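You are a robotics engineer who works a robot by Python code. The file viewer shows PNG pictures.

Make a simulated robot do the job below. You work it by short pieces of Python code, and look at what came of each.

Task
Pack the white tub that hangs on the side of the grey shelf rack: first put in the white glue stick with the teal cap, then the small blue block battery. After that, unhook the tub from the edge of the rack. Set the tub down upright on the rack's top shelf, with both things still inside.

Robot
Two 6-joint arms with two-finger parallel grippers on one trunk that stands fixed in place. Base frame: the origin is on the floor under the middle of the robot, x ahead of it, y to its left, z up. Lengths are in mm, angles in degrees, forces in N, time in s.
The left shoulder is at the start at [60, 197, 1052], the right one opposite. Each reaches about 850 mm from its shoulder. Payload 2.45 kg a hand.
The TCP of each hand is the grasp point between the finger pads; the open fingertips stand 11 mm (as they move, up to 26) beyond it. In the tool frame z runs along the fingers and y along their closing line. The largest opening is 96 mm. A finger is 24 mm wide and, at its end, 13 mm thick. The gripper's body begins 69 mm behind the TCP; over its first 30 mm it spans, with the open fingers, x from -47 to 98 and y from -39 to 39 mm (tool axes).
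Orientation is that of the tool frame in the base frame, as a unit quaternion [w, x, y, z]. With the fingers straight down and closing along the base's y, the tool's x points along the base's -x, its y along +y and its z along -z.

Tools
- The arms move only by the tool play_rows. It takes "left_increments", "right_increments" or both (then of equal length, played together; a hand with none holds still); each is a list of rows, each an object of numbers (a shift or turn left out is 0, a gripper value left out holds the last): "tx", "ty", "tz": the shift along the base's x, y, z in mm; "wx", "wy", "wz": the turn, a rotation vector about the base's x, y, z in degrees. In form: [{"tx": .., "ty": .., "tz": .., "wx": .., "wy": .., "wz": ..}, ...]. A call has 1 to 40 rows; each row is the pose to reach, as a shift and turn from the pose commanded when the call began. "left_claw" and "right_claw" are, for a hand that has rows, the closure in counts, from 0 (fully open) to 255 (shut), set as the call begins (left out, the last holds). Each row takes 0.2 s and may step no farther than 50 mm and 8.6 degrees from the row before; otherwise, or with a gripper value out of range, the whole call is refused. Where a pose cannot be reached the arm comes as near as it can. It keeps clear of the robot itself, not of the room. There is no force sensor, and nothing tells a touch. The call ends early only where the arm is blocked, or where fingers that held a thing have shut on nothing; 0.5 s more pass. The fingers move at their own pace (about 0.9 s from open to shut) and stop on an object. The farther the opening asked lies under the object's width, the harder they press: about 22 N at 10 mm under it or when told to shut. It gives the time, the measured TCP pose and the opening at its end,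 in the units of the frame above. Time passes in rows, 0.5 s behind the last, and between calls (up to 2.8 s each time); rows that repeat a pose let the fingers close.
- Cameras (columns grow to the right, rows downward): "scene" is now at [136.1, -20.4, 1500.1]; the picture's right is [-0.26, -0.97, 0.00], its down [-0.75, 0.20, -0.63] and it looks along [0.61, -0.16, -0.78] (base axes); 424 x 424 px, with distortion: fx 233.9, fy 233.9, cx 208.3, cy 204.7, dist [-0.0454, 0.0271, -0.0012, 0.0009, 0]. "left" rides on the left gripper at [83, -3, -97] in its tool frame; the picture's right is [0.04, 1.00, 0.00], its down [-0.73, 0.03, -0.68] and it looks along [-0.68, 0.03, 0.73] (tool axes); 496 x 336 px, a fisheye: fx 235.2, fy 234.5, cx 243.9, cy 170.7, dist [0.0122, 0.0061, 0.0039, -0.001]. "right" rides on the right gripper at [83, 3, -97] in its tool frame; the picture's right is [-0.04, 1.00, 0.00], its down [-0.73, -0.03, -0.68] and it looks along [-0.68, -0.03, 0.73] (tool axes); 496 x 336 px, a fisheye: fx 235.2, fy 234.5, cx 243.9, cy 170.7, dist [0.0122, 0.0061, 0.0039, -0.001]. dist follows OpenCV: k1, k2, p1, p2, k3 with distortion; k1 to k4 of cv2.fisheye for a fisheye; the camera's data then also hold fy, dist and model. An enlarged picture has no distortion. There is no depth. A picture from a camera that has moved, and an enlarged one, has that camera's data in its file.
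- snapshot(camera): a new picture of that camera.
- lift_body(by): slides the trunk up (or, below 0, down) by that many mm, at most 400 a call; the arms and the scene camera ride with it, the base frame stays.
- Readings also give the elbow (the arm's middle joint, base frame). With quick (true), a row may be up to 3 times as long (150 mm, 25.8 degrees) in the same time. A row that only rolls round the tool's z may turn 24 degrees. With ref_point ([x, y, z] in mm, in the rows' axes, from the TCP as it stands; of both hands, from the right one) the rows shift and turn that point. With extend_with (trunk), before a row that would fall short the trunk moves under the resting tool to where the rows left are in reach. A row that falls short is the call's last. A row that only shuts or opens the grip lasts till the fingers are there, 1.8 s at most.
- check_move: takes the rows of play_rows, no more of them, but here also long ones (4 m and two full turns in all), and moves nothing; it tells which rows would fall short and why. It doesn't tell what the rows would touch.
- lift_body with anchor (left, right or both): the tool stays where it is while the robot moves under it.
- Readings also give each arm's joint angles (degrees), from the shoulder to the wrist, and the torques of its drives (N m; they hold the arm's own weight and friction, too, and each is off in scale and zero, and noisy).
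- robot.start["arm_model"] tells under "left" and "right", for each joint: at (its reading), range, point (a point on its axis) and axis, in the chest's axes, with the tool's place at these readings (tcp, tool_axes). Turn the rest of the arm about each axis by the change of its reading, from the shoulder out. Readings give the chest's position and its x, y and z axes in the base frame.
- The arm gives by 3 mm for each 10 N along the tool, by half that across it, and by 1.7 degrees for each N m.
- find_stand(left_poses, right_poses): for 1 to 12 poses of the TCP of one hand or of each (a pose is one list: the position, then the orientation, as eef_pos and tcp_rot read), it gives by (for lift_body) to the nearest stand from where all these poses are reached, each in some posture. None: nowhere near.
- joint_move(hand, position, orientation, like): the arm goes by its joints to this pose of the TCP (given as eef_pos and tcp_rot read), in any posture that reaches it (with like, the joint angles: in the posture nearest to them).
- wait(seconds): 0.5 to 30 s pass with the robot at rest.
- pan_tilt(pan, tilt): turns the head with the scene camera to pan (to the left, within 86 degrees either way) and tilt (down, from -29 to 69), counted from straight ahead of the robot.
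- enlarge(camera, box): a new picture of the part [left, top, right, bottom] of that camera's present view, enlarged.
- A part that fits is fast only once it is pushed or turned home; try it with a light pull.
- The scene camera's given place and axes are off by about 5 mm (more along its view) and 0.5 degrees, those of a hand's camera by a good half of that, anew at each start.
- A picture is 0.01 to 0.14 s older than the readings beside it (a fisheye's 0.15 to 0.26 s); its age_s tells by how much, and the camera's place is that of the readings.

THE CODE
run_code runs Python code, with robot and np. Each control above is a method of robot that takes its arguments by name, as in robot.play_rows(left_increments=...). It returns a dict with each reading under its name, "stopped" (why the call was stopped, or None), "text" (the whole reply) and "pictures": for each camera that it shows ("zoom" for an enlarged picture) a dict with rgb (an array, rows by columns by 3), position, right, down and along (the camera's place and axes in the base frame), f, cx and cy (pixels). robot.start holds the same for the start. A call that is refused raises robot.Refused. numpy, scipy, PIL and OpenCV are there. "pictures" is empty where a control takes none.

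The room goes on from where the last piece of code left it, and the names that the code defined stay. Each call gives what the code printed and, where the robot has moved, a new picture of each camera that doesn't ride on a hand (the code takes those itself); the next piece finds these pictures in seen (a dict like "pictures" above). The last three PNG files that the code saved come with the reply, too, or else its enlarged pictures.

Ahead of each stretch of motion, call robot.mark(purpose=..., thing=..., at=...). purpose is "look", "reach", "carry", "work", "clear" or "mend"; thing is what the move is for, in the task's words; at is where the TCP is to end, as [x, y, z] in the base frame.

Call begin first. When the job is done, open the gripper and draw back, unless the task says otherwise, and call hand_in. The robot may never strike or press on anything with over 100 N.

Request:
begin()

```text
The code runs in /workdir/runs/start0.
clock: 0.0
left_eef_pos: [304.3, 15.0, 1290.7]
left_tcp_rot: [0.0, 0.0, 1.0, 0.0]
left_gripper_width: 95.9
left_joint angles: [-53.5, 16.3, 0.0, 68.4, -12.6, 111.1, 50.6]
left_joint torques: [-3.64, -6.62, -0.29, -5.56, 0.12, 0.14, -0.09]
left_elbow: [136.4, 207.0, 1378.6]
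right_eef_pos: [277.3, -339.2, 1290.9]
right_tcp_rot: [0.0, 0.0, 1.0, 0.0]
right_gripper_width: 96.1
right_joint angles: [-6.6, -10.8, 0.0, 76.8, -22.0, 114.6, -2.6]
right_joint torques: [-0.65, -2.0, -0.13, -7.41, -0.01, 0.01, 0.03]
right_elbow: [32.7, -315.9, 1364.3]
trunk travel left (down, up): [-527.0, 63.0]
chest position: [0.6, -0.3, 1049.5]
chest axes: [[1.0, 0.0, -0.0003], [0.0, 1.0, 0.0], [0.0003, 0.0, 1.0]]
head pan, tilt: [-15.1, 50.9]
at 0 s; pictures: scene
```

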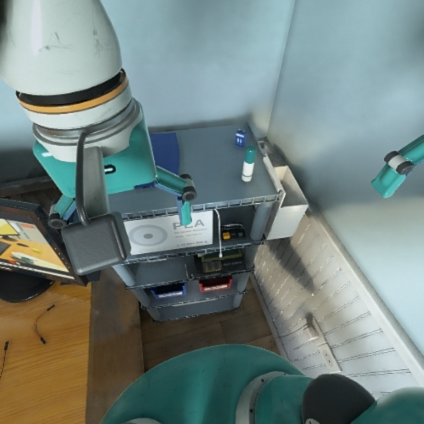

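```python
from PIL import Image
import json
print({k:(v if k not in('pictures','text') else None) for k,v in robot.start.items()})
p=robot.start['pictures']['scene']
print({k:v for k,v in p.items() if k!='rgb'})
z=robot.enlarge(camera='scene',box=[200,110,330,250])
print({k:v for k,v in z['pictures']['zoom'].items() if k!='rgb'}, z['pictures']['zoom']['rgb'].shape)
Image.fromarray(z['pictures']['zoom']['rgb']).save('z.png')
for c in('left','right'):
    r=robot.snapshot(camera=c)
    Image.fromarray(r['pictures'][c]['rgb']).resize((992,672),Image.LANCZOS).save(c+'.png')
    print({k:v for k,v in r['pictures'][c].items() if k!='rgb'})
```

```text
{'stopped': None, 'text': None, 'clock': 0.0, 'left_eef_pos': [304.3, 15.0, 1290.7], 'left_tcp_rot': [0.0, 0.0, 1.0, 0.0], 'left_gripper_width': 95.9, 'left_joint angles': [-53.5, 16.3, 0.0, 68.4, -12.6, 111.1, 50.6], 'left_joint torques': [-3.64, -6.62, -0.29, -5.56, 0.12, 0.14, -0.09], 'left_elbow': [136.4, 207.0, 1378.6], 'right_eef_pos': [277.3, -339.2, 1290.9], 'right_tcp_rot': [0.0, 0.0, 1.0, 0.0], 'right_gripper_width': 96.1, 'right_joint angles': [-6.6, -10.8, 0.0, 76.8, -22.0, 114.6, -2.6], 'right_joint torques': [-0.65, -2.0, -0.13, -7.41, -0.01, 0.01, 0.03], 'right_elbow': [32.7, -315.9, 1364.3], 'trunk travel left (down, up)': [-527.0, 63.0], 'chest position': [0.6, -0.3, 1049.5], 'chest axes': [[1.0, 0.0, -0.0003], [0.0, 1.0, 0.0], [0.0003, 0.0, 1.0]], 'head pan, tilt': [-15.1, 50.9], 'pictures': None, 'arm_model': {'left': {'at': [-53.51, 16.29, 0.0, 68.44, -12.62, 111.14, 50.6], 'range': [[-129.0, 129.0], [-84.0, 118.0], [0.0, 0.0], [2.0, 147.0], [-164.0, 164.0], [-115.0, 115.0], [-172.0, 172.0]], 'point': [[59.8, 143.0, -147.0], [59.7, 197.2, 1.5], [76.4, 209.0, 99.8], [135.7, 207.3, 329.3], [187.8, 156.1, 394.6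], [302.6, 16.4, 464.6], [302.6, 16.4, 394.6]], 'axis': [[-0.0003, 0.3429, 0.9394], [0.8041, 0.5586, -0.2037], [0.0, 0.0, 0.0], [0.8041, 0.5586, -0.2037], [-0.592, 0.7206, -0.361], [0.7727, 0.6348, 0.0001], [-0.0002, 0.0001, 1.0]], 'slides': [False, False, False, False, False, False, False], 'tcp': [302.7, 16.4, 243.0], 'tool_axes': [[-1.0, -0.0001, -0.0002], [-0.0001, 1.0, -0.0001], [0.0002, -0.0001, -1.0]]}, 'right': {'at': [-6.59, -10.77, 0.0, 76.85, -21.99, 114.64, -2.55], 'range': [[-129.0, 129.0], [-84.0, 118.0], [0.0, 0.0], [2.0, 147.0], [-164.0, 164.0], [-115.0, 115.0], [-172.0, 172.0]], 'point': [[59.8, -142.9, -147.0], [59.7, -197.2, 1.5], [41.0, -233.0, 93.5], [32.1, -315.2, 315.6], [100.7, -331.6, 383.6], [276.8, -339.4, 464.5], [276.8, -339.4, 394.5]], 'axis': [[0.0003, 0.3429, -0.9394], [-0.1149, 0.9332, 0.3406], [0.0, 0.0, 0.0], [-0.1149, 0.9332, 0.3406], [0.908, -0.0405, 0.4171], [0.0444, 0.999, 0.0002], [0.0002, 0.0002, -1.0]], 'slides': [False, False, False, False, False, False, False], 'tcp': [276.8, -339.4, 242.9], 'tool_axes': [[-1.0, -0.0002, -0.0002], [-0.0002, 1.0, 0.0002], [0.0002, 0.0002, -1.0]]}}}
{'position': array([ 136.1,  -20.4, 1500.1]), 'right': array([-2.602e-01, -9.655e-01,  1.000e-04]), 'down': array([-0.7497,  0.202 , -0.6302]), 'along': array([ 0.6085, -0.164 , -0.7764]), 'f': 233.9, 'cx': 208.3, 'cy': 204.7, 'fy': 233.9, 'dist': array([-0.0454,  0.0271, -0.0012,  0.0009,  0.    ]), 'model': 'radial', 'age_s': 0.13}
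{'position': array([ 136.1,  -20.4, 1500.1]), 'right': array([-2.602e-01, -9.655e-01,  1.000e-04]), 'down': array([-0.7497,  0.202 , -0.6302]), 'along': array([ 0.6085, -0.164 , -0.7764]), 'f': 699.9, 'cx': 40.1, 'cy': 286.5, 'age_s': 0.13} (424, 424, 3)
{'position': array([ 222.1,   13. , 1388.7]), 'right': array([-4.040e-02,  9.992e-01, -5.000e-04]), 'down': array([0.7329, 0.03  , 0.6796]), 'along': array([ 0.6791,  0.0271, -0.7335]), 'f': 235.2, 'cx': 243.9, 'cy': 170.7, 'fy': 234.5, 'dist': array([ 0.0122,  0.0061,  0.0039, -0.001 ]), 'model': 'fisheye', 'age_s': 0.193}
{'position': array([ 194.6, -336. , 1388.8]), 'right': array([ 0.0416,  0.9991, -0.0011]), 'down': array([ 0.7333, -0.0298,  0.6792]), 'along': array([ 0.6786, -0.0291, -0.7339]), 'f': 235.2, 'cx': 243.9, 'cy': 170.7, 'fy': 234.5, 'dist': array([ 0.0122,  0.0061,  0.0039, -0.001 ]), 'model': 'fisheye', 'age_s': 0.167}
at 0 s; pictures: z.png, left.png, right.png
```

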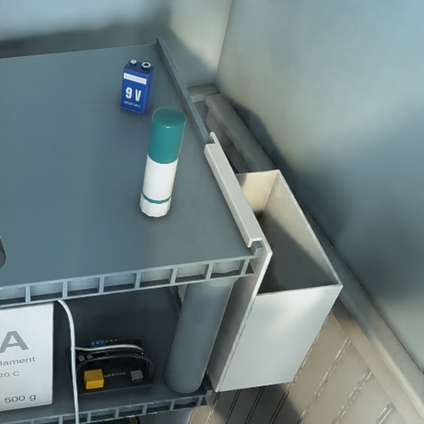

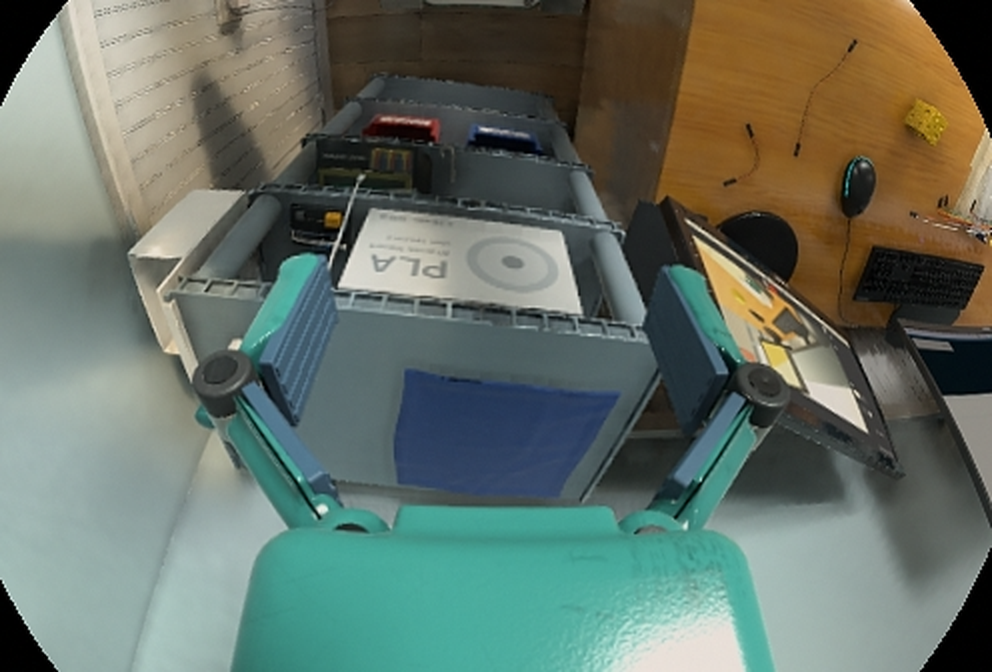

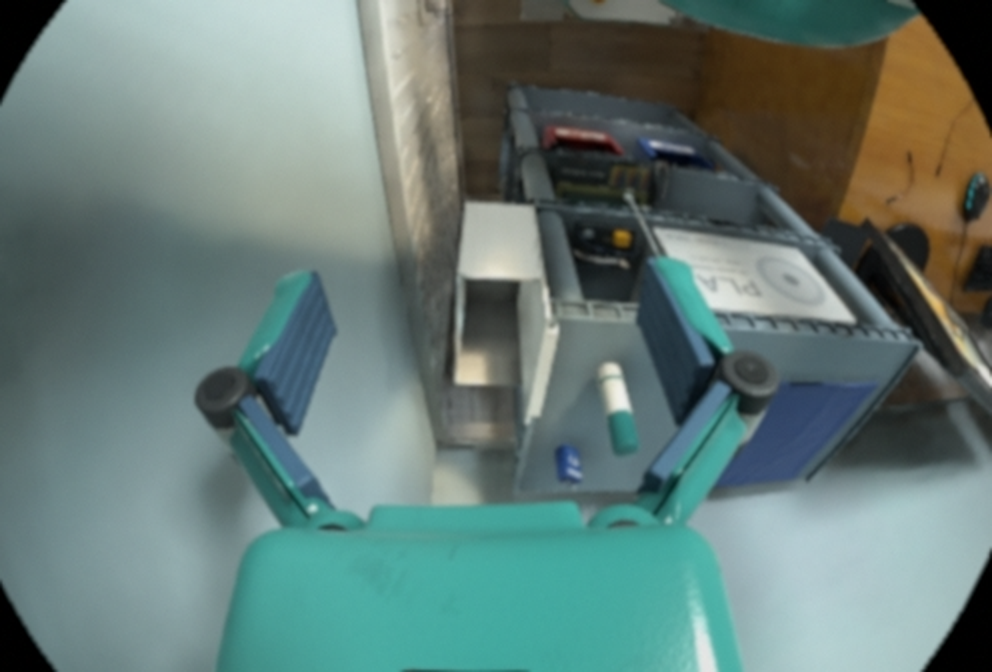

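```python
import cv2
from scipy.spatial.transform import Rotation as Rot
def ray(p,u,v):
    f=p['f'];fy=p.get('fy',f)
    K=np.array([[f,0,p['cx']],[0,fy,p['cy']],[0,0,1.]])
    pt=np.array([[[u,v]]],float)
    if p.get('model')=='fisheye': x,y=cv2.fisheye.undistortPoints(pt,K,np.array(p['dist']))[0,0]
    elif p.get('model')=='radial': x,y=cv2.undistortPoints(pt,K,np.array(p['dist']))[0,0]
    else: x,y=(u-p['cx'])/f,(v-p['cy'])/fy
    d=x*np.array(p['right'])+y*np.array(p['down'])+np.array(p['along'])
    return np.array(p['position'],float),d/np.linalg.norm(d)
def proj(p,X):
    X=np.atleast_2d(np.array(X,float))-p['position']
    c=np.stack([X@p['right'],X@p['down'],X@p['along']],1)
    f=p['f'];fy=p.get('fy',f)
    K=np.array([[f,0,p['cx']],[0,fy,p['cy']],[0,0,1.]])
    if p.get('model')=='fisheye': return cv2.fisheye.projectPoints(c[None],np.zeros(3),np.zeros(3),K,np.array(p['dist']))[0][0]
    if p.get('model')=='radial': return cv2.projectPoints(c,np.zeros(3),np.zeros(3),K,np.array(p['dist']))[0][:,0]
    return np.stack([c[:,0]/c[:,2]*f+p['cx'],c[:,1]/c[:,2]*fy+p['cy']],1)
def tri(*obs):
    A=np.zeros((3,3));b=np.zeros(3);rs=[ray(*o) for o in obs]
    for o,d in rs:
        M=np.eye(3)-np.outer(d,d);A+=M;b+=M@o
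    X=np.linalg.solve(A,b)
    return X.round(1),[round(float(np.linalg.norm(np.cross(X-o,d))),1) for o,d in rs]
def onz(p,u,v,z):
    o,d=ray(p,u,v);return (o+d*(z-o[2])/d[2]).round(1)
def zoom(cam,box,name,scale=2):
    p=dict(robot.enlarge(camera=cam,box=box)['pictures']['zoom'])
    h,w=p['rgb'].shape[:2]
    im=Image.fromarray(p['rgb']).resize((w*scale,h*scale),Image.LANCZOS)
    p['rgb']=np.array(im);p['f']*=scale
    if 'fy' in p:p['fy']*=scale
    p['cx']=(p['cx']+.5)*scale-.5;p['cy']=(p['cy']+.5)*scale-.5
    im.save(name+'.png');return p
S1=zoom('scene',[225,120,320,245],'S1')
R1=zoom('right',[205,85,345,255],'R1')
L1=zoom('left',[50,80,150,230],'L1')
```

```text
at 0 s; pictures: S1.png, R1.png, L1.png
```

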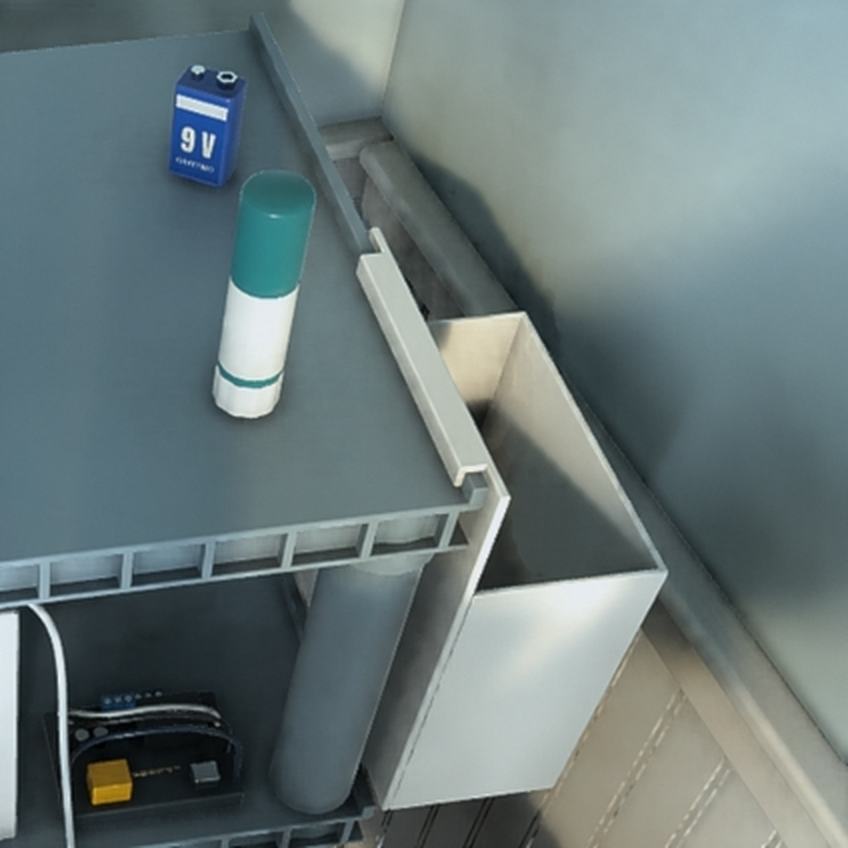

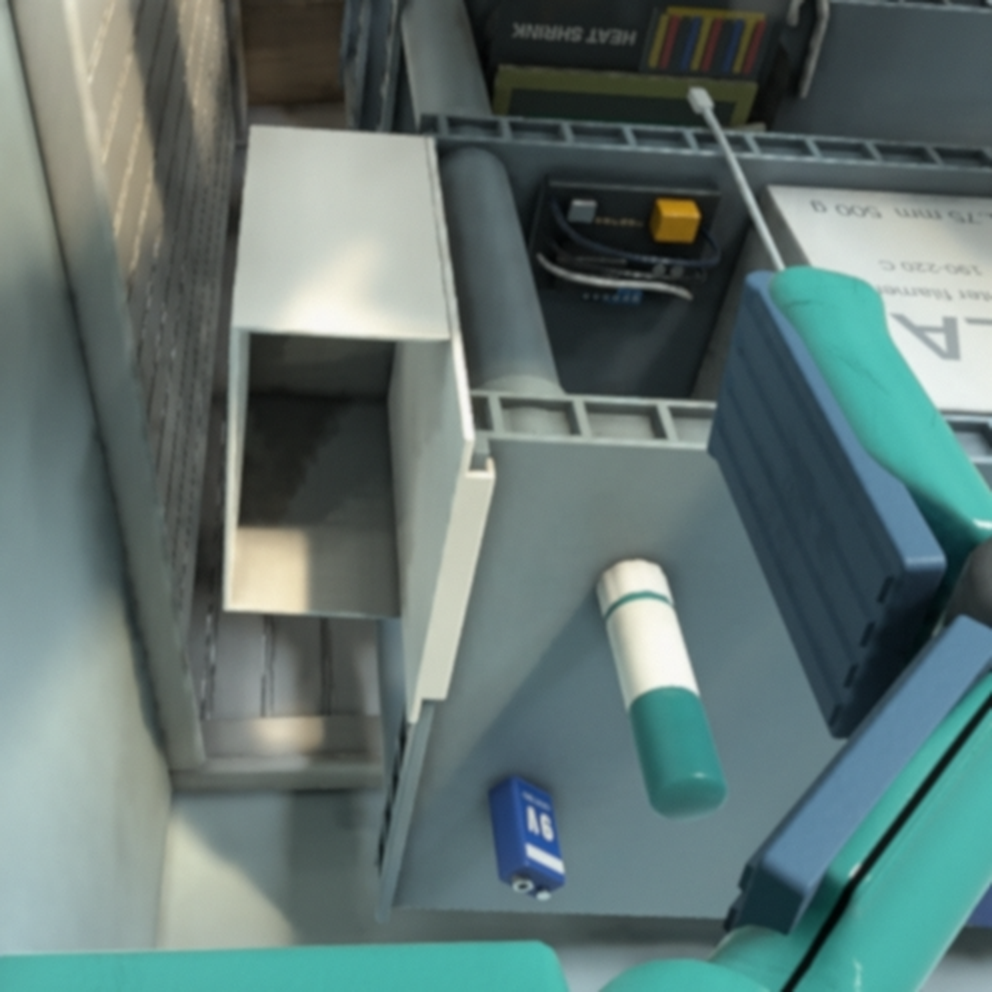

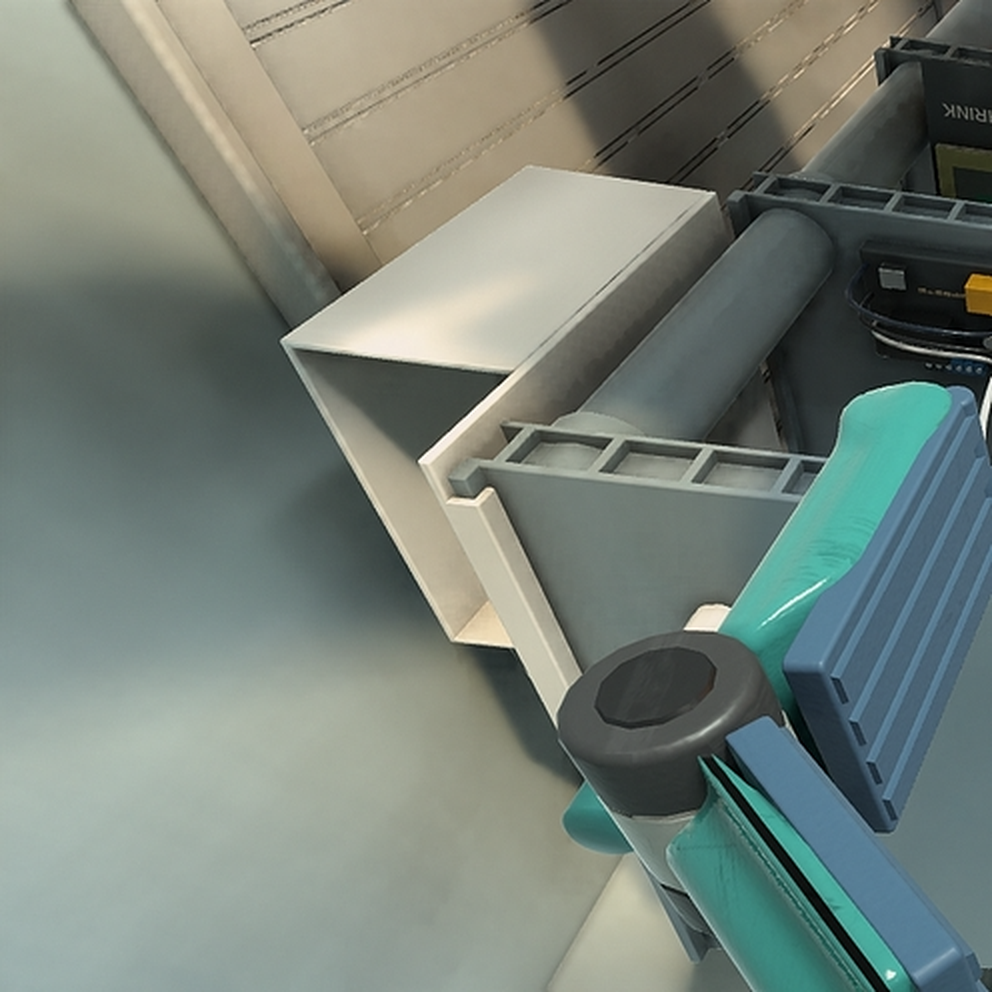

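```python
P={}
P['rim near outer']=tri((S1,666,571),(R1,233,326),(L1,281,342))
P['rim far outer']=tri((S1,526,313),(R1,224,610),(L1,451,642))
P['rim near inner']=tri((S1,475,593),(R1,448,338),(L1,512,372))
P['bot near outer']=tri((S1,553,788),(R1,251,126),(L1,527,166))
P['bot near inner']=tri((S1,384,810),(R1,434,138),(L1,716,192))
P['back top near(out)']=tri((S1,510,497),(R1,465,441),(L1,419,462))
P['back top far']=tri((S1,378,228),(R1,410,721))
P['lip near top']=tri((S1,461,468),(R1,494,475),(L1,479,504))
P['lip far top']=tri((S1,361,255),(R1,446,699))
P['lip near bottom']=tri((S1,456,486),(R1,492,459),(L1,494,489))
P['rack rail far top']=tri((S1,257,15),(R1,383,920))
P['glue top']=tri((S1,278,193),(R1,689,795))
P['glue bottom front']=tri((S1,243,417),(R1,634,560))
P['bat neg']=tri((S1,227,77),(R1,522,886))
P['bat pos']=tri((S1,199,70),(R1,543,895))
P['bat bottom near right']=tri((S1,220,187),(R1,513,777))
P['bat bottom near left']=tri((S1,170,175),(R1,549,794))
P['bat top near right']=tri((S1,231,100),(R1,536,877))
P['bat top near left']=tri((S1,176,86),(R1,566,884))
P['shelf corner']=tri((S1,468,502),(R1,490,435),(L1,483,463))
P['yellow']=tri((S1,108,775),(R1,677,230))
for k,v in P.items():print(k,v)
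```

```text
rim near outer (array([ 444.1, -374.6, 1024.7]), [3.2, 1.1, 2.2])
rim far outer (array([ 594.2, -391.1, 1025.1]), [3.4, 0.8, 2.7])
rim near inner (array([ 453. , -297.7, 1024.8]), [2.8, 0.7, 2.2])
bot near outer (array([ 443.8, -373.9,  866.3]), [4.2, 2.1, 2.3])
bot near inner (array([ 452.2, -291.3,  867.9]), [4.2, 2.1, 2.5])
back top near(out) (array([ 453.2, -296.7, 1081. ]), [3.0, 1.3, 2.0])
back top far (array([ 598.7, -312.2, 1084.7]), [0.1, 0.1])
lip near top (array([ 470.4, -286.2, 1080.3]), [2.5, 0.6, 2.1])
lip far top (array([ 584.2, -298.2, 1085.1]), [0.2, 0.2])
lip near bottom (array([ 470.1, -286. , 1071.8]), [3.0, 0.8, 2.3])
rack rail far top (array([ 764.6, -323.3, 1082.3]), [0.6, 0.6])
glue top (array([ 533.5, -229.5, 1166. ]), [0.5, 0.5])
glue bottom front (array([ 528.1, -228.1, 1065.3]), [0.6, 0.6])
bat neg (array([ 666.6, -266.5, 1120.6]), [0.2, 0.2])
bat pos (array([ 674.7, -257. , 1120.4]), [0.2, 0.2])
bat bottom near right (array([ 656. , -265.2, 1073.1]), [0.3, 0.3])
bat bottom near left (array([ 671.8, -247.8, 1071.7]), [0.4, 0.4])
bat top near right (array([ 650.4, -262.1, 1123.4]), [2.0, 2.0])
bat top near left (array([ 673.2, -246.7, 1115.9]), [0.2, 0.2])
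shelf corner (array([ 461.7, -287.1, 1069.8]), [2.7, 0.7, 2.2])
yellow (array([ 499.5, -175.1,  874.3]), [2.8, 2.8])
at 0 s; pictures: none, as the robot has not moved
```

```python
print(tri((S1,383,118),(R1,172,793)))
print(tri((S1,360,154),(R1,204,760)))
S2=zoom('scene',[10,70,220,290],'S2')
S3=zoom('scene',[120,90,424,394],'S3')
R2=zoom('right',[130,0,330,250],'R2')
```

```text
(array([ 835.5, -447.4,  955.9]), [0.6, 0.6])
(array([ 817. , -426.6,  946.5]), [0.3, 0.3])
at 0 s; pictures: S2.png, S3.png, R2.png
```

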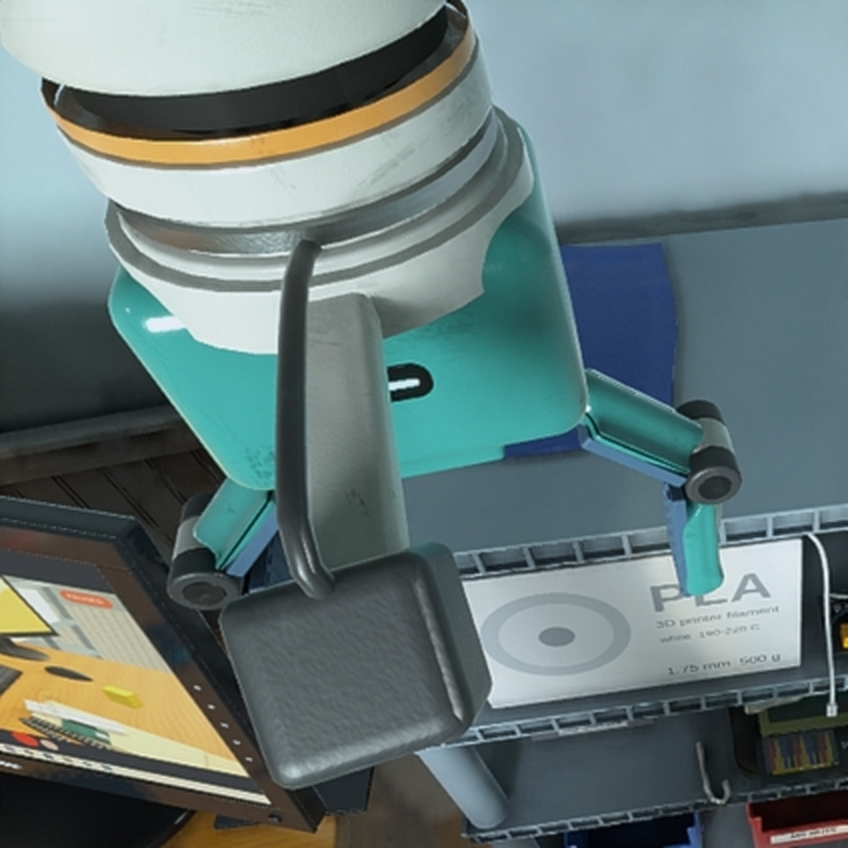

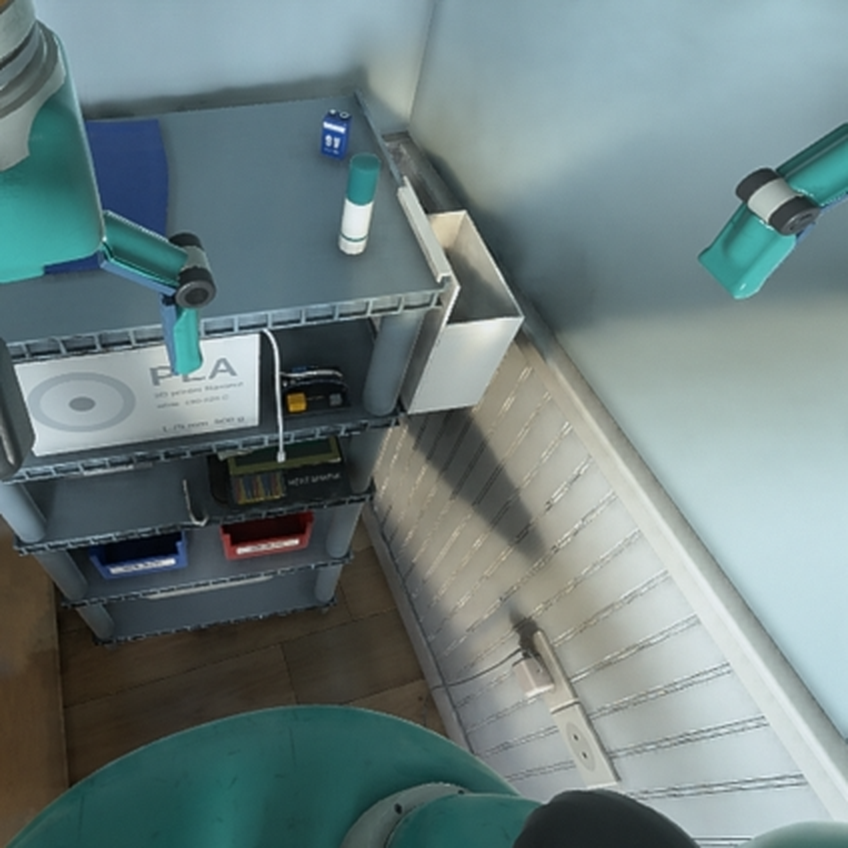

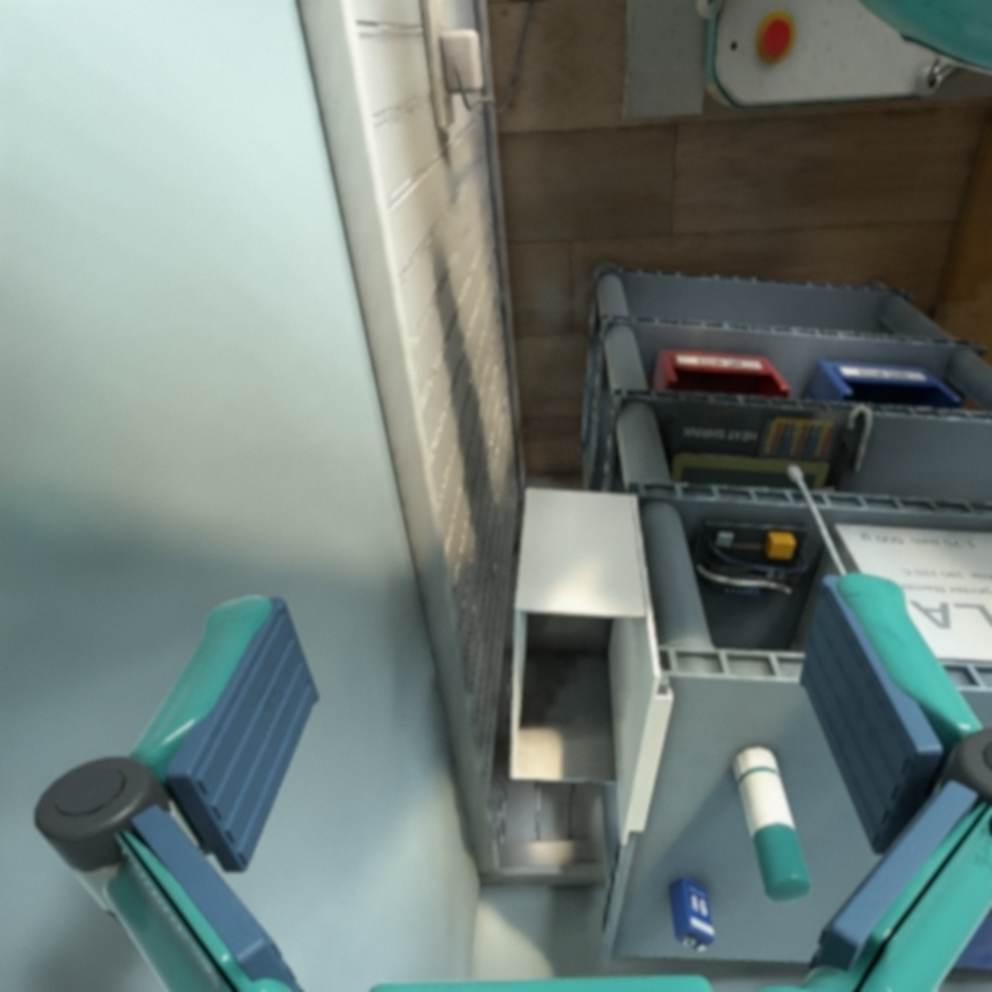

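```python
for z in (950,956,962):
    print(z,'S3',[onz(S3,*q,z) for q in [(408,132),(560,348),(700,540),(846,737)]])
    print(z,'R2',[onz(R2,*q,z) for q in [(481,884),(420,590),(360,300),(298,2)]])
    print(z,'L1',[onz(L1,*q,z) for q in [(68,0),(288,328)]])
# gripper knuckle
Lf=robot.snapshot(camera='left')['pictures']['left']
def tool(X,pos,R): return (R.T@(np.array(X)-pos)).round(1)
R0=np.diag([-1.,1,-1]);lp=np.array(robot.start['left_eef_pos'])
for a,b in [((712,486),(764,383)),((201,588),(222,371)),((702,596),(683,268))]:
    X=tri((S2,*a),(Lf,b[0]/2-.25,b[1]/2-.25));print(X,tool(X[0],lp,R0))
print('cloth',[onz(S3,*q,1069) for q in [(159,120),(168,185),(166,235)]],onz(S2,504,458,1069))
print('shelf',[onz(S3,*q,1069) for q in [(355,95),(90,118),(440,290),(20,345)]])
```

```text
950 S3 [array([ 841.6, -450.9,  950. ]), array([ 440.7, -447.3,  950. ]), array([ 227.1, -449.5,  950. ]), array([  78.1, -452.6,  950. ])]
950 R2 [array([ 839.7, -447.5,  950. ]), array([ 478.3, -448.5,  950. ]), array([ 294.6, -448.9,  950. ]), array([ 179.7, -449.4,  950. ])]
950 L1 [array([ 356.7, -443.9,  950. ]), array([ 484.5, -444.9,  950. ])]
956 S3 [array([ 833.9, -446.2,  956. ]), array([ 437.4, -442.7,  956. ]), array([ 226.1, -444.8,  956. ]), array([  78.7, -447.9,  956. ])]
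956 R2 [array([ 830.9, -445.9,  956. ]), array([ 474.4, -447. ,  956. ]), array([ 293.2, -447.4,  956. ]), array([ 179.9, -447.8,  956. ])]
956 L1 [array([ 354.9, -437.6,  956. ]), array([ 480.9, -438.6,  956. ])]
962 S3 [array([ 826.2, -441.5,  962. ]), array([ 434.1, -438. ,  962. ]), array([ 225.1, -440.1,  962. ]), array([  79.3, -443.2,  962. ])]
962 R2 [array([ 822. , -444.4,  962. ]), array([ 470.5, -445.4,  962. ]), array([ 291.8, -445.9,  962. ]), array([ 180.1, -446.3,  962. ])]
962 L1 [array([ 353.1, -431.4,  962. ]), array([ 477.3, -432.3,  962. ])]
(array([ 186.5,  -27.1, 1431.2]), [7.3, 7.3]) [ 117.8  -42.1 -140.5]
(array([ 206.4,   29.5, 1410.8]), [5.8, 5.8]) [  97.9   14.5 -120.1]
(array([ 175.7,  -23.4, 1451.7]), [5.5, 5.5]) [ 128.6  -38.4 -161. ]
cloth [array([ 785.6,  -89.1, 1069. ]), array([ 668. ,  -77.7, 1069. ]), array([ 594.5,  -61.9, 1069. ])] [ 571.9   55.8 1069. ]
shelf [array([ 775.4, -327. , 1069. ]), array([ 810.4,  -12.4, 1069. ]), array([ 460.2, -286.8, 1069. ]), array([ 495.4,   80.5, 1069. ])]
at 0 s; pictures: none, as the robot has not moved
```

```python
for n,a,b in [('kn-',(712,486),(222,371)),('kn+',(201,588),(764,383)),('tip',(702,596),(305,256))]:
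    X=tri((S2,*a),(Lf,b[0]/2-.25,b[1]/2-.25));print(n,X,tool(X[0],lp,R0))
L2=zoom('left',[85,110,410,336],'L2')
S4=zoom('scene',[228,122,254,152],'S4')
R4=zoom('right',[268,175,330,248],'R4')
```

```text
kn- (array([ 288.7,  -41.1, 1326.7]), [1.2, 1.2]) [ 15.6 -56.1 -36. ]
kn+ (array([ 299.5,   89. , 1315.3]), [1.9, 1.9]) [  4.8  74.  -24.6]
tip (array([ 288.2,  -35.1, 1280.9]), [2.3, 2.3]) [ 16.1 -50.1   9.8]
at 0 s; pictures: L2.png, S4.png, R4.png
```

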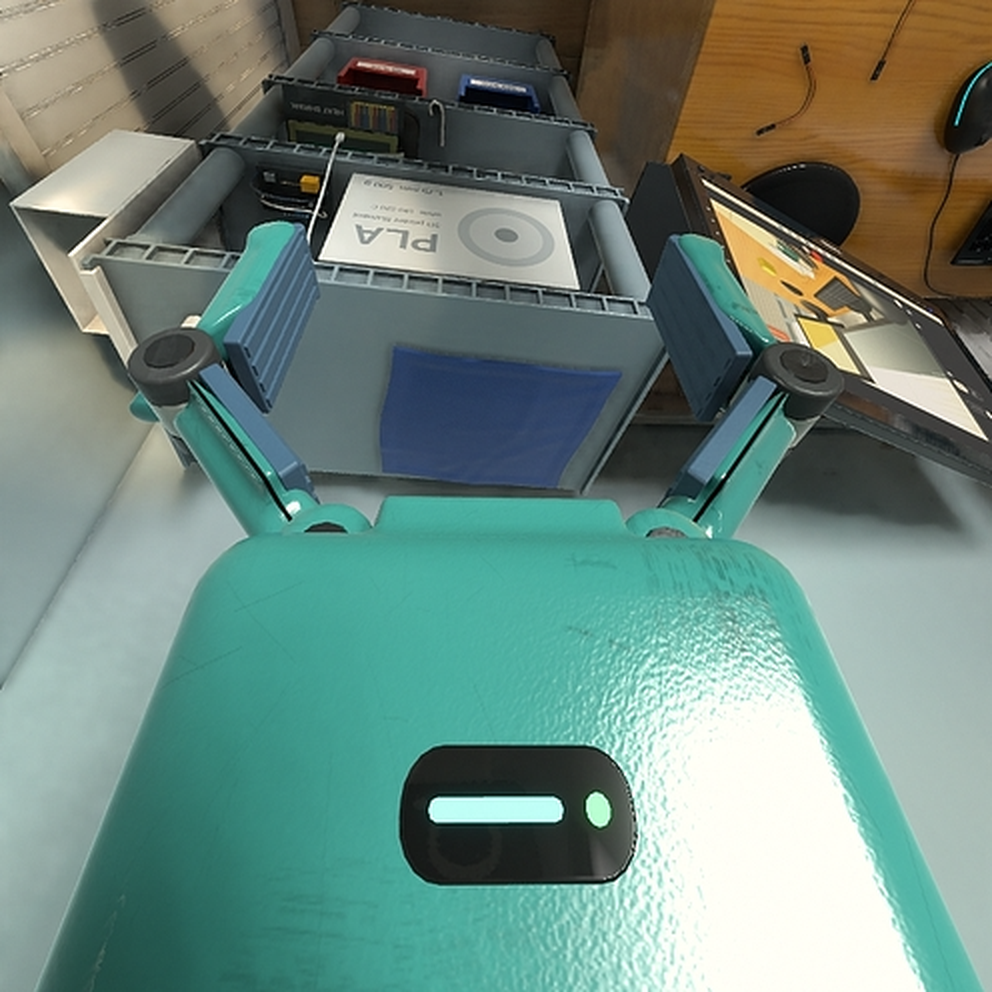

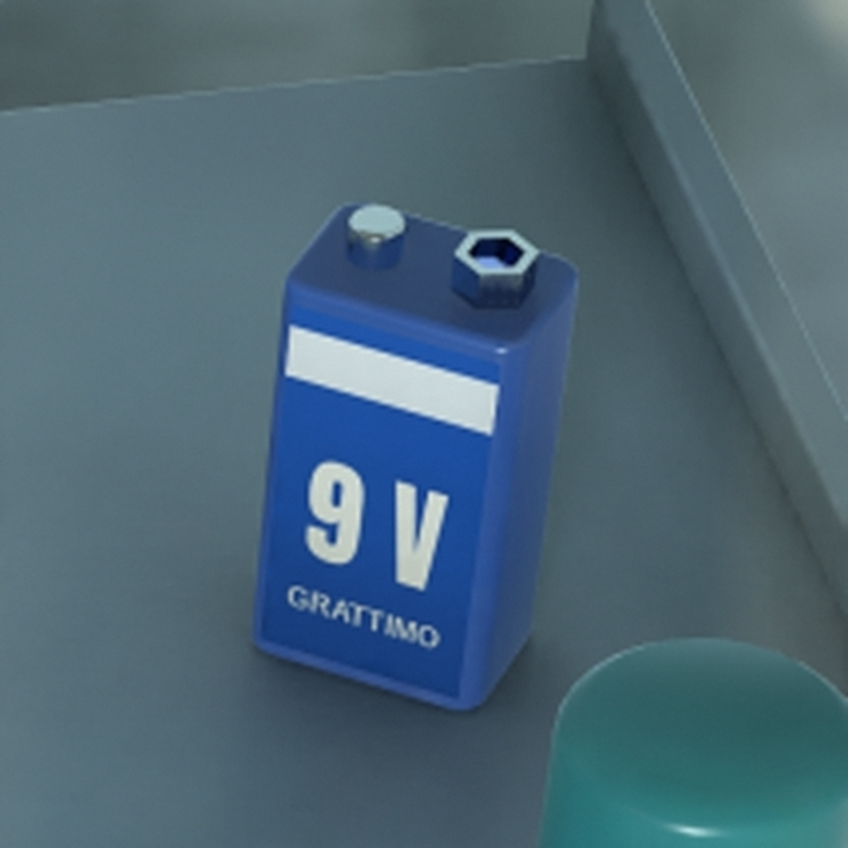

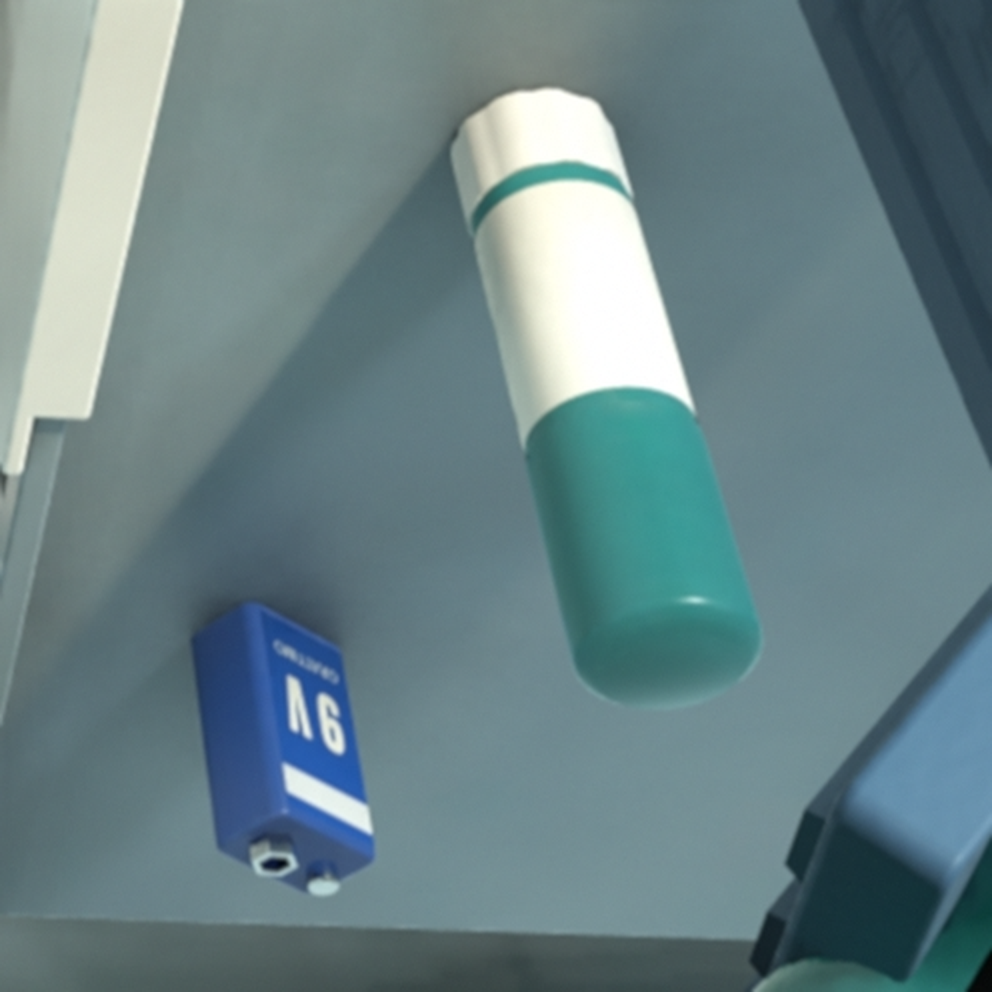

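```python
from scipy.optimize import least_squares
AM=robot.start['arm_model']['right']
chest=np.array(robot.start['chest position'])
def fk(q):
    R=np.eye(3);t=np.zeros(3);pts=[]
    for i in range(7):
        a=np.array(AM['axis'][i]);p=np.array(AM['point'][i])
        pts.append(R@p+t)
        if np.linalg.norm(a)<.5: continue
        Ri=Rot.from_rotvec(a/np.linalg.norm(a)*np.radians(q[i]-AM['at'][i])).as_matrix()
        t=t+R@(p-Ri@p);R=R@Ri
    return R@np.array(AM['tcp'])+t+chest,R@np.array(AM['tool_axes']).T,np.array(pts)+chest
def ik(pos,R,q0):
    idx=[0,1,3,4,5,6]
    def f(x):
        q=np.zeros(7);q[idx]=x
        p,Rr,_=fk(q)
        return np.r_[p-pos,300*Rot.from_matrix(Rr@R.T).as_rotvec()]
    s=least_squares(f,np.array(q0)[idx]);q=np.zeros(7);q[idx]=s.x
    return q,np.linalg.norm(s.fun)
def Ry(yaw,tilt=(0,0,0)): return (Rot.from_rotvec(np.radians(tilt))*Rot.from_euler('z',yaw,degrees=True)).as_matrix()@R0
q=AM['at']
for n,p,y in [('mid',(400,-290,1270),-45),('above glue',(533,-229,1230),-96),('glue',(533,-229,1170),-96),('over tub',(520,-345,1210),-96),('in tub',(520,-345,1000),-96),('above bat',(670,-262,1180),49),('bat',(670,-262,1120),49),('bat',(670,-262,1120),-40),('in tub',(520,-345,960),-6),('tub grasp',(519,-382,1020),-6),('up',(519,-382,1260),-6),('final',(590,-210,1230),-6),('final up',(590,-210,1330),-6)]:
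    q,e=ik(np.array(p,float),Ry(y),q);pts=fk(q)[2]
    print(n,q.round(0),round(e,1),'elbow',pts[3].round(),pts[4].round(),pts[5].round())
print(tri((S4,496,252),(R4,274,861)),tri((S4,377,221),(R4,323,885)))
print(tri((S4,290,325),(R4,371,835)),tri((S4,498,385),(R4,287,795)),tri((S4,493,435),(R4,283,763)),tri((S4,287,374),(R4,366,803)))
```

```text
mid [-11.   8.   0.  64. -21. 110.  49.] 0.0 elbow [ 143. -295. 1363.] [ 218. -302. 1425.] [ 400. -290. 1492.]
above glue [-13.  40.   0.  26. -22. 118.  99.] 0.0 elbow [ 295. -228. 1290.] [ 361. -238. 1362.] [ 533. -229. 1452.]
glue [-10.  30.   0.  55. -20.  98. 104.] 0.0 elbow [ 256. -256. 1318.] [ 343. -256. 1364.] [ 533. -229. 1392.]
over tub [  1.  33.   0.  33. -22. 112.  86.] 0.0 elbow [ 273. -290. 1295.] [ 343. -315. 1359.] [ 520. -345. 1432.]
in tub [ 10.  28.   0.  83. -22.  67.  94.] 0.0 elbow [ 245. -324. 1303.] [ 342. -340. 1297.] [ 520. -345. 1222.]
above bat [ -6.  53.   0.  13. -22. 107. -52.] 68.6 elbow [ 348. -228. 1223.] [ 417. -245. 1291.] [ 593. -254. 1371.]
bat [ -4.  58.   0.  13. -22. 105. -52.] 45.0 elbow [ 361. -229. 1199.] [ 436. -246. 1260.] [ 618. -256. 1325.]
bat [ -4.  58.   0.  13. -22. 105.  37.] 45.0 elbow [ 361. -229. 1199.] [ 436. -246. 1260.] [ 618. -256. 1325.]
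in tub [ 12.  30.   0.  87. -23.  61.   5.] 0.0 elbow [ 255. -328. 1292.] [ 351. -343. 1276.] [ 520. -345. 1182.]
tub grasp [ 13.  28.   0.  77. -21.  72.  -1.] 0.0 elbow [ 242. -334. 1300.] [ 336. -359. 1303.] [ 519. -382. 1242.]
up [  3.  38.   0.  13. -25. 123. -12.] 27.5 elbow [ 294. -291. 1275.] [ 342. -323. 1354.] [ 493. -372. 1466.]
final [-14.  48.   0.  13. -23. 118.   8.] 34.4 elbow [ 326. -204. 1257.] [ 388. -215. 1333.] [ 554. -209. 1433.]
final up [-18.  42.   0.  13. -25. 120.   8.] 91.2 elbow [ 298. -203. 1290.] [ 349. -215. 1372.] [ 500. -208. 1493.]
(array([ 666.2, -266.3, 1120.6]), [0.4, 0.4]) (array([ 675.1, -256.8, 1120.3]), [0.3, 0.3])
(array([ 672.2, -247.3, 1112.1]), [0.0, 0.0]) (array([ 656.1, -263.7, 1113. ]), [0.2, 0.2]) (array([ 655.7, -263.7, 1107.1]), [0.0, 0.0]) (array([ 671.8, -247.4, 1106.2]), [0.3, 0.3])
at 0 s; pictures: none, as the robot has not moved
```

```python
def onplane(p,u,v,P0,n):
    o,d=ray(p,u,v);n=np.array(n,float);return o+d*((np.array(P0)-o)@n)/(d@n)
def toolx(p,u,v,x,pos,R): return tool(onplane(p,u,v,pos+R[:,0]*x,R[:,0]),pos,R)
for n,q in [('pad tip-',(302,224)),('pad root-',(243,345)),('pad tip+',(672,235)),('pad root+',(733,357))]: print(n,toolx(L2,*q,12,lp,R0))
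for x in (12,14,16):
  print(x,[toolx(L2,*q,x,lp,R0) for q in [(171,350),(128,366),(805,367),(845,383)]])
for x in (20,25,30,35):
  print('body',x,[toolx(L2,*q,x,lp,R0) for q in [(190,590),(800,590),(500,540),(8,990),(990,950)]])
print('glue d',np.linalg.norm(onz(S1,240,190,1166)-onz(S1,316,199,1166)),np.linalg.norm(onz(R4,574,660,1166)-onz(R4,762,640,1166)))
print(188/R4['f']*((np.array([533.5,-229.5,1166])-R4['position'])@R4['along']))
S5=zoom('scene',[232,142,268,188],'S5')
S6=zoom('scene',[262,170,300,215],'S6')
L3=zoom('left',[76,128,110,165],'L3')
```

```text
pad tip- [ 12.  -45.7  11.8]
pad root- [ 12.  -45.4 -32. ]
pad tip+ [12.  52.2 12.7]
pad root+ [ 12.   51.7 -31.5]
12 [array([ 12. , -58.4, -33.8]), array([ 12. , -64.3, -38.1]), array([ 12. ,  65.4, -33.7]), array([ 12. ,  71.3, -37.6])]
14 [array([ 14. , -56.8, -35.7]), array([ 14. , -62.5, -39.8]), array([ 14. ,  63.4, -35.5]), array([ 14. ,  69.2, -39.3])]
16 [array([ 16. , -55.2, -37.5]), array([ 16. , -60.7, -41.5]), array([ 16. ,  61.5, -37.3]), array([ 16. ,  67.1, -41. ])]
body 20 [array([ 20. , -32.8, -78.2]), array([ 20. ,  39. , -77.3]), array([ 20.,   3., -72.]), array([  20. ,  -34.4, -105.4]), array([  20. ,   41.6, -103.8])]
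body 25 [array([ 25. , -30.3, -79.8]), array([ 25. ,  35.7, -78.9]), array([ 25. ,   2.6, -74.1]), array([  25. ,  -31.8, -104.8]), array([  25. ,   38.1, -103.3])]
body 30 [array([ 30. , -27.9, -81.4]), array([ 30. ,  32.4, -80.6]), array([ 30. ,   2.2, -76.1]), array([  30. ,  -29.2, -104.2]), array([  30. ,   34.6, -102.9])]
body 35 [array([ 35. , -25.4, -83. ]), array([ 35. ,  29.1, -82.3]), array([ 35. ,   1.8, -78.2]), array([  35. ,  -26.6, -103.6]), array([  35. ,   31.1, -102.4])]
glue d 25.80561954303754 24.580073230159428
25.12101803121577
at 0 s; pictures: S5.png, S6.png, L3.png
```

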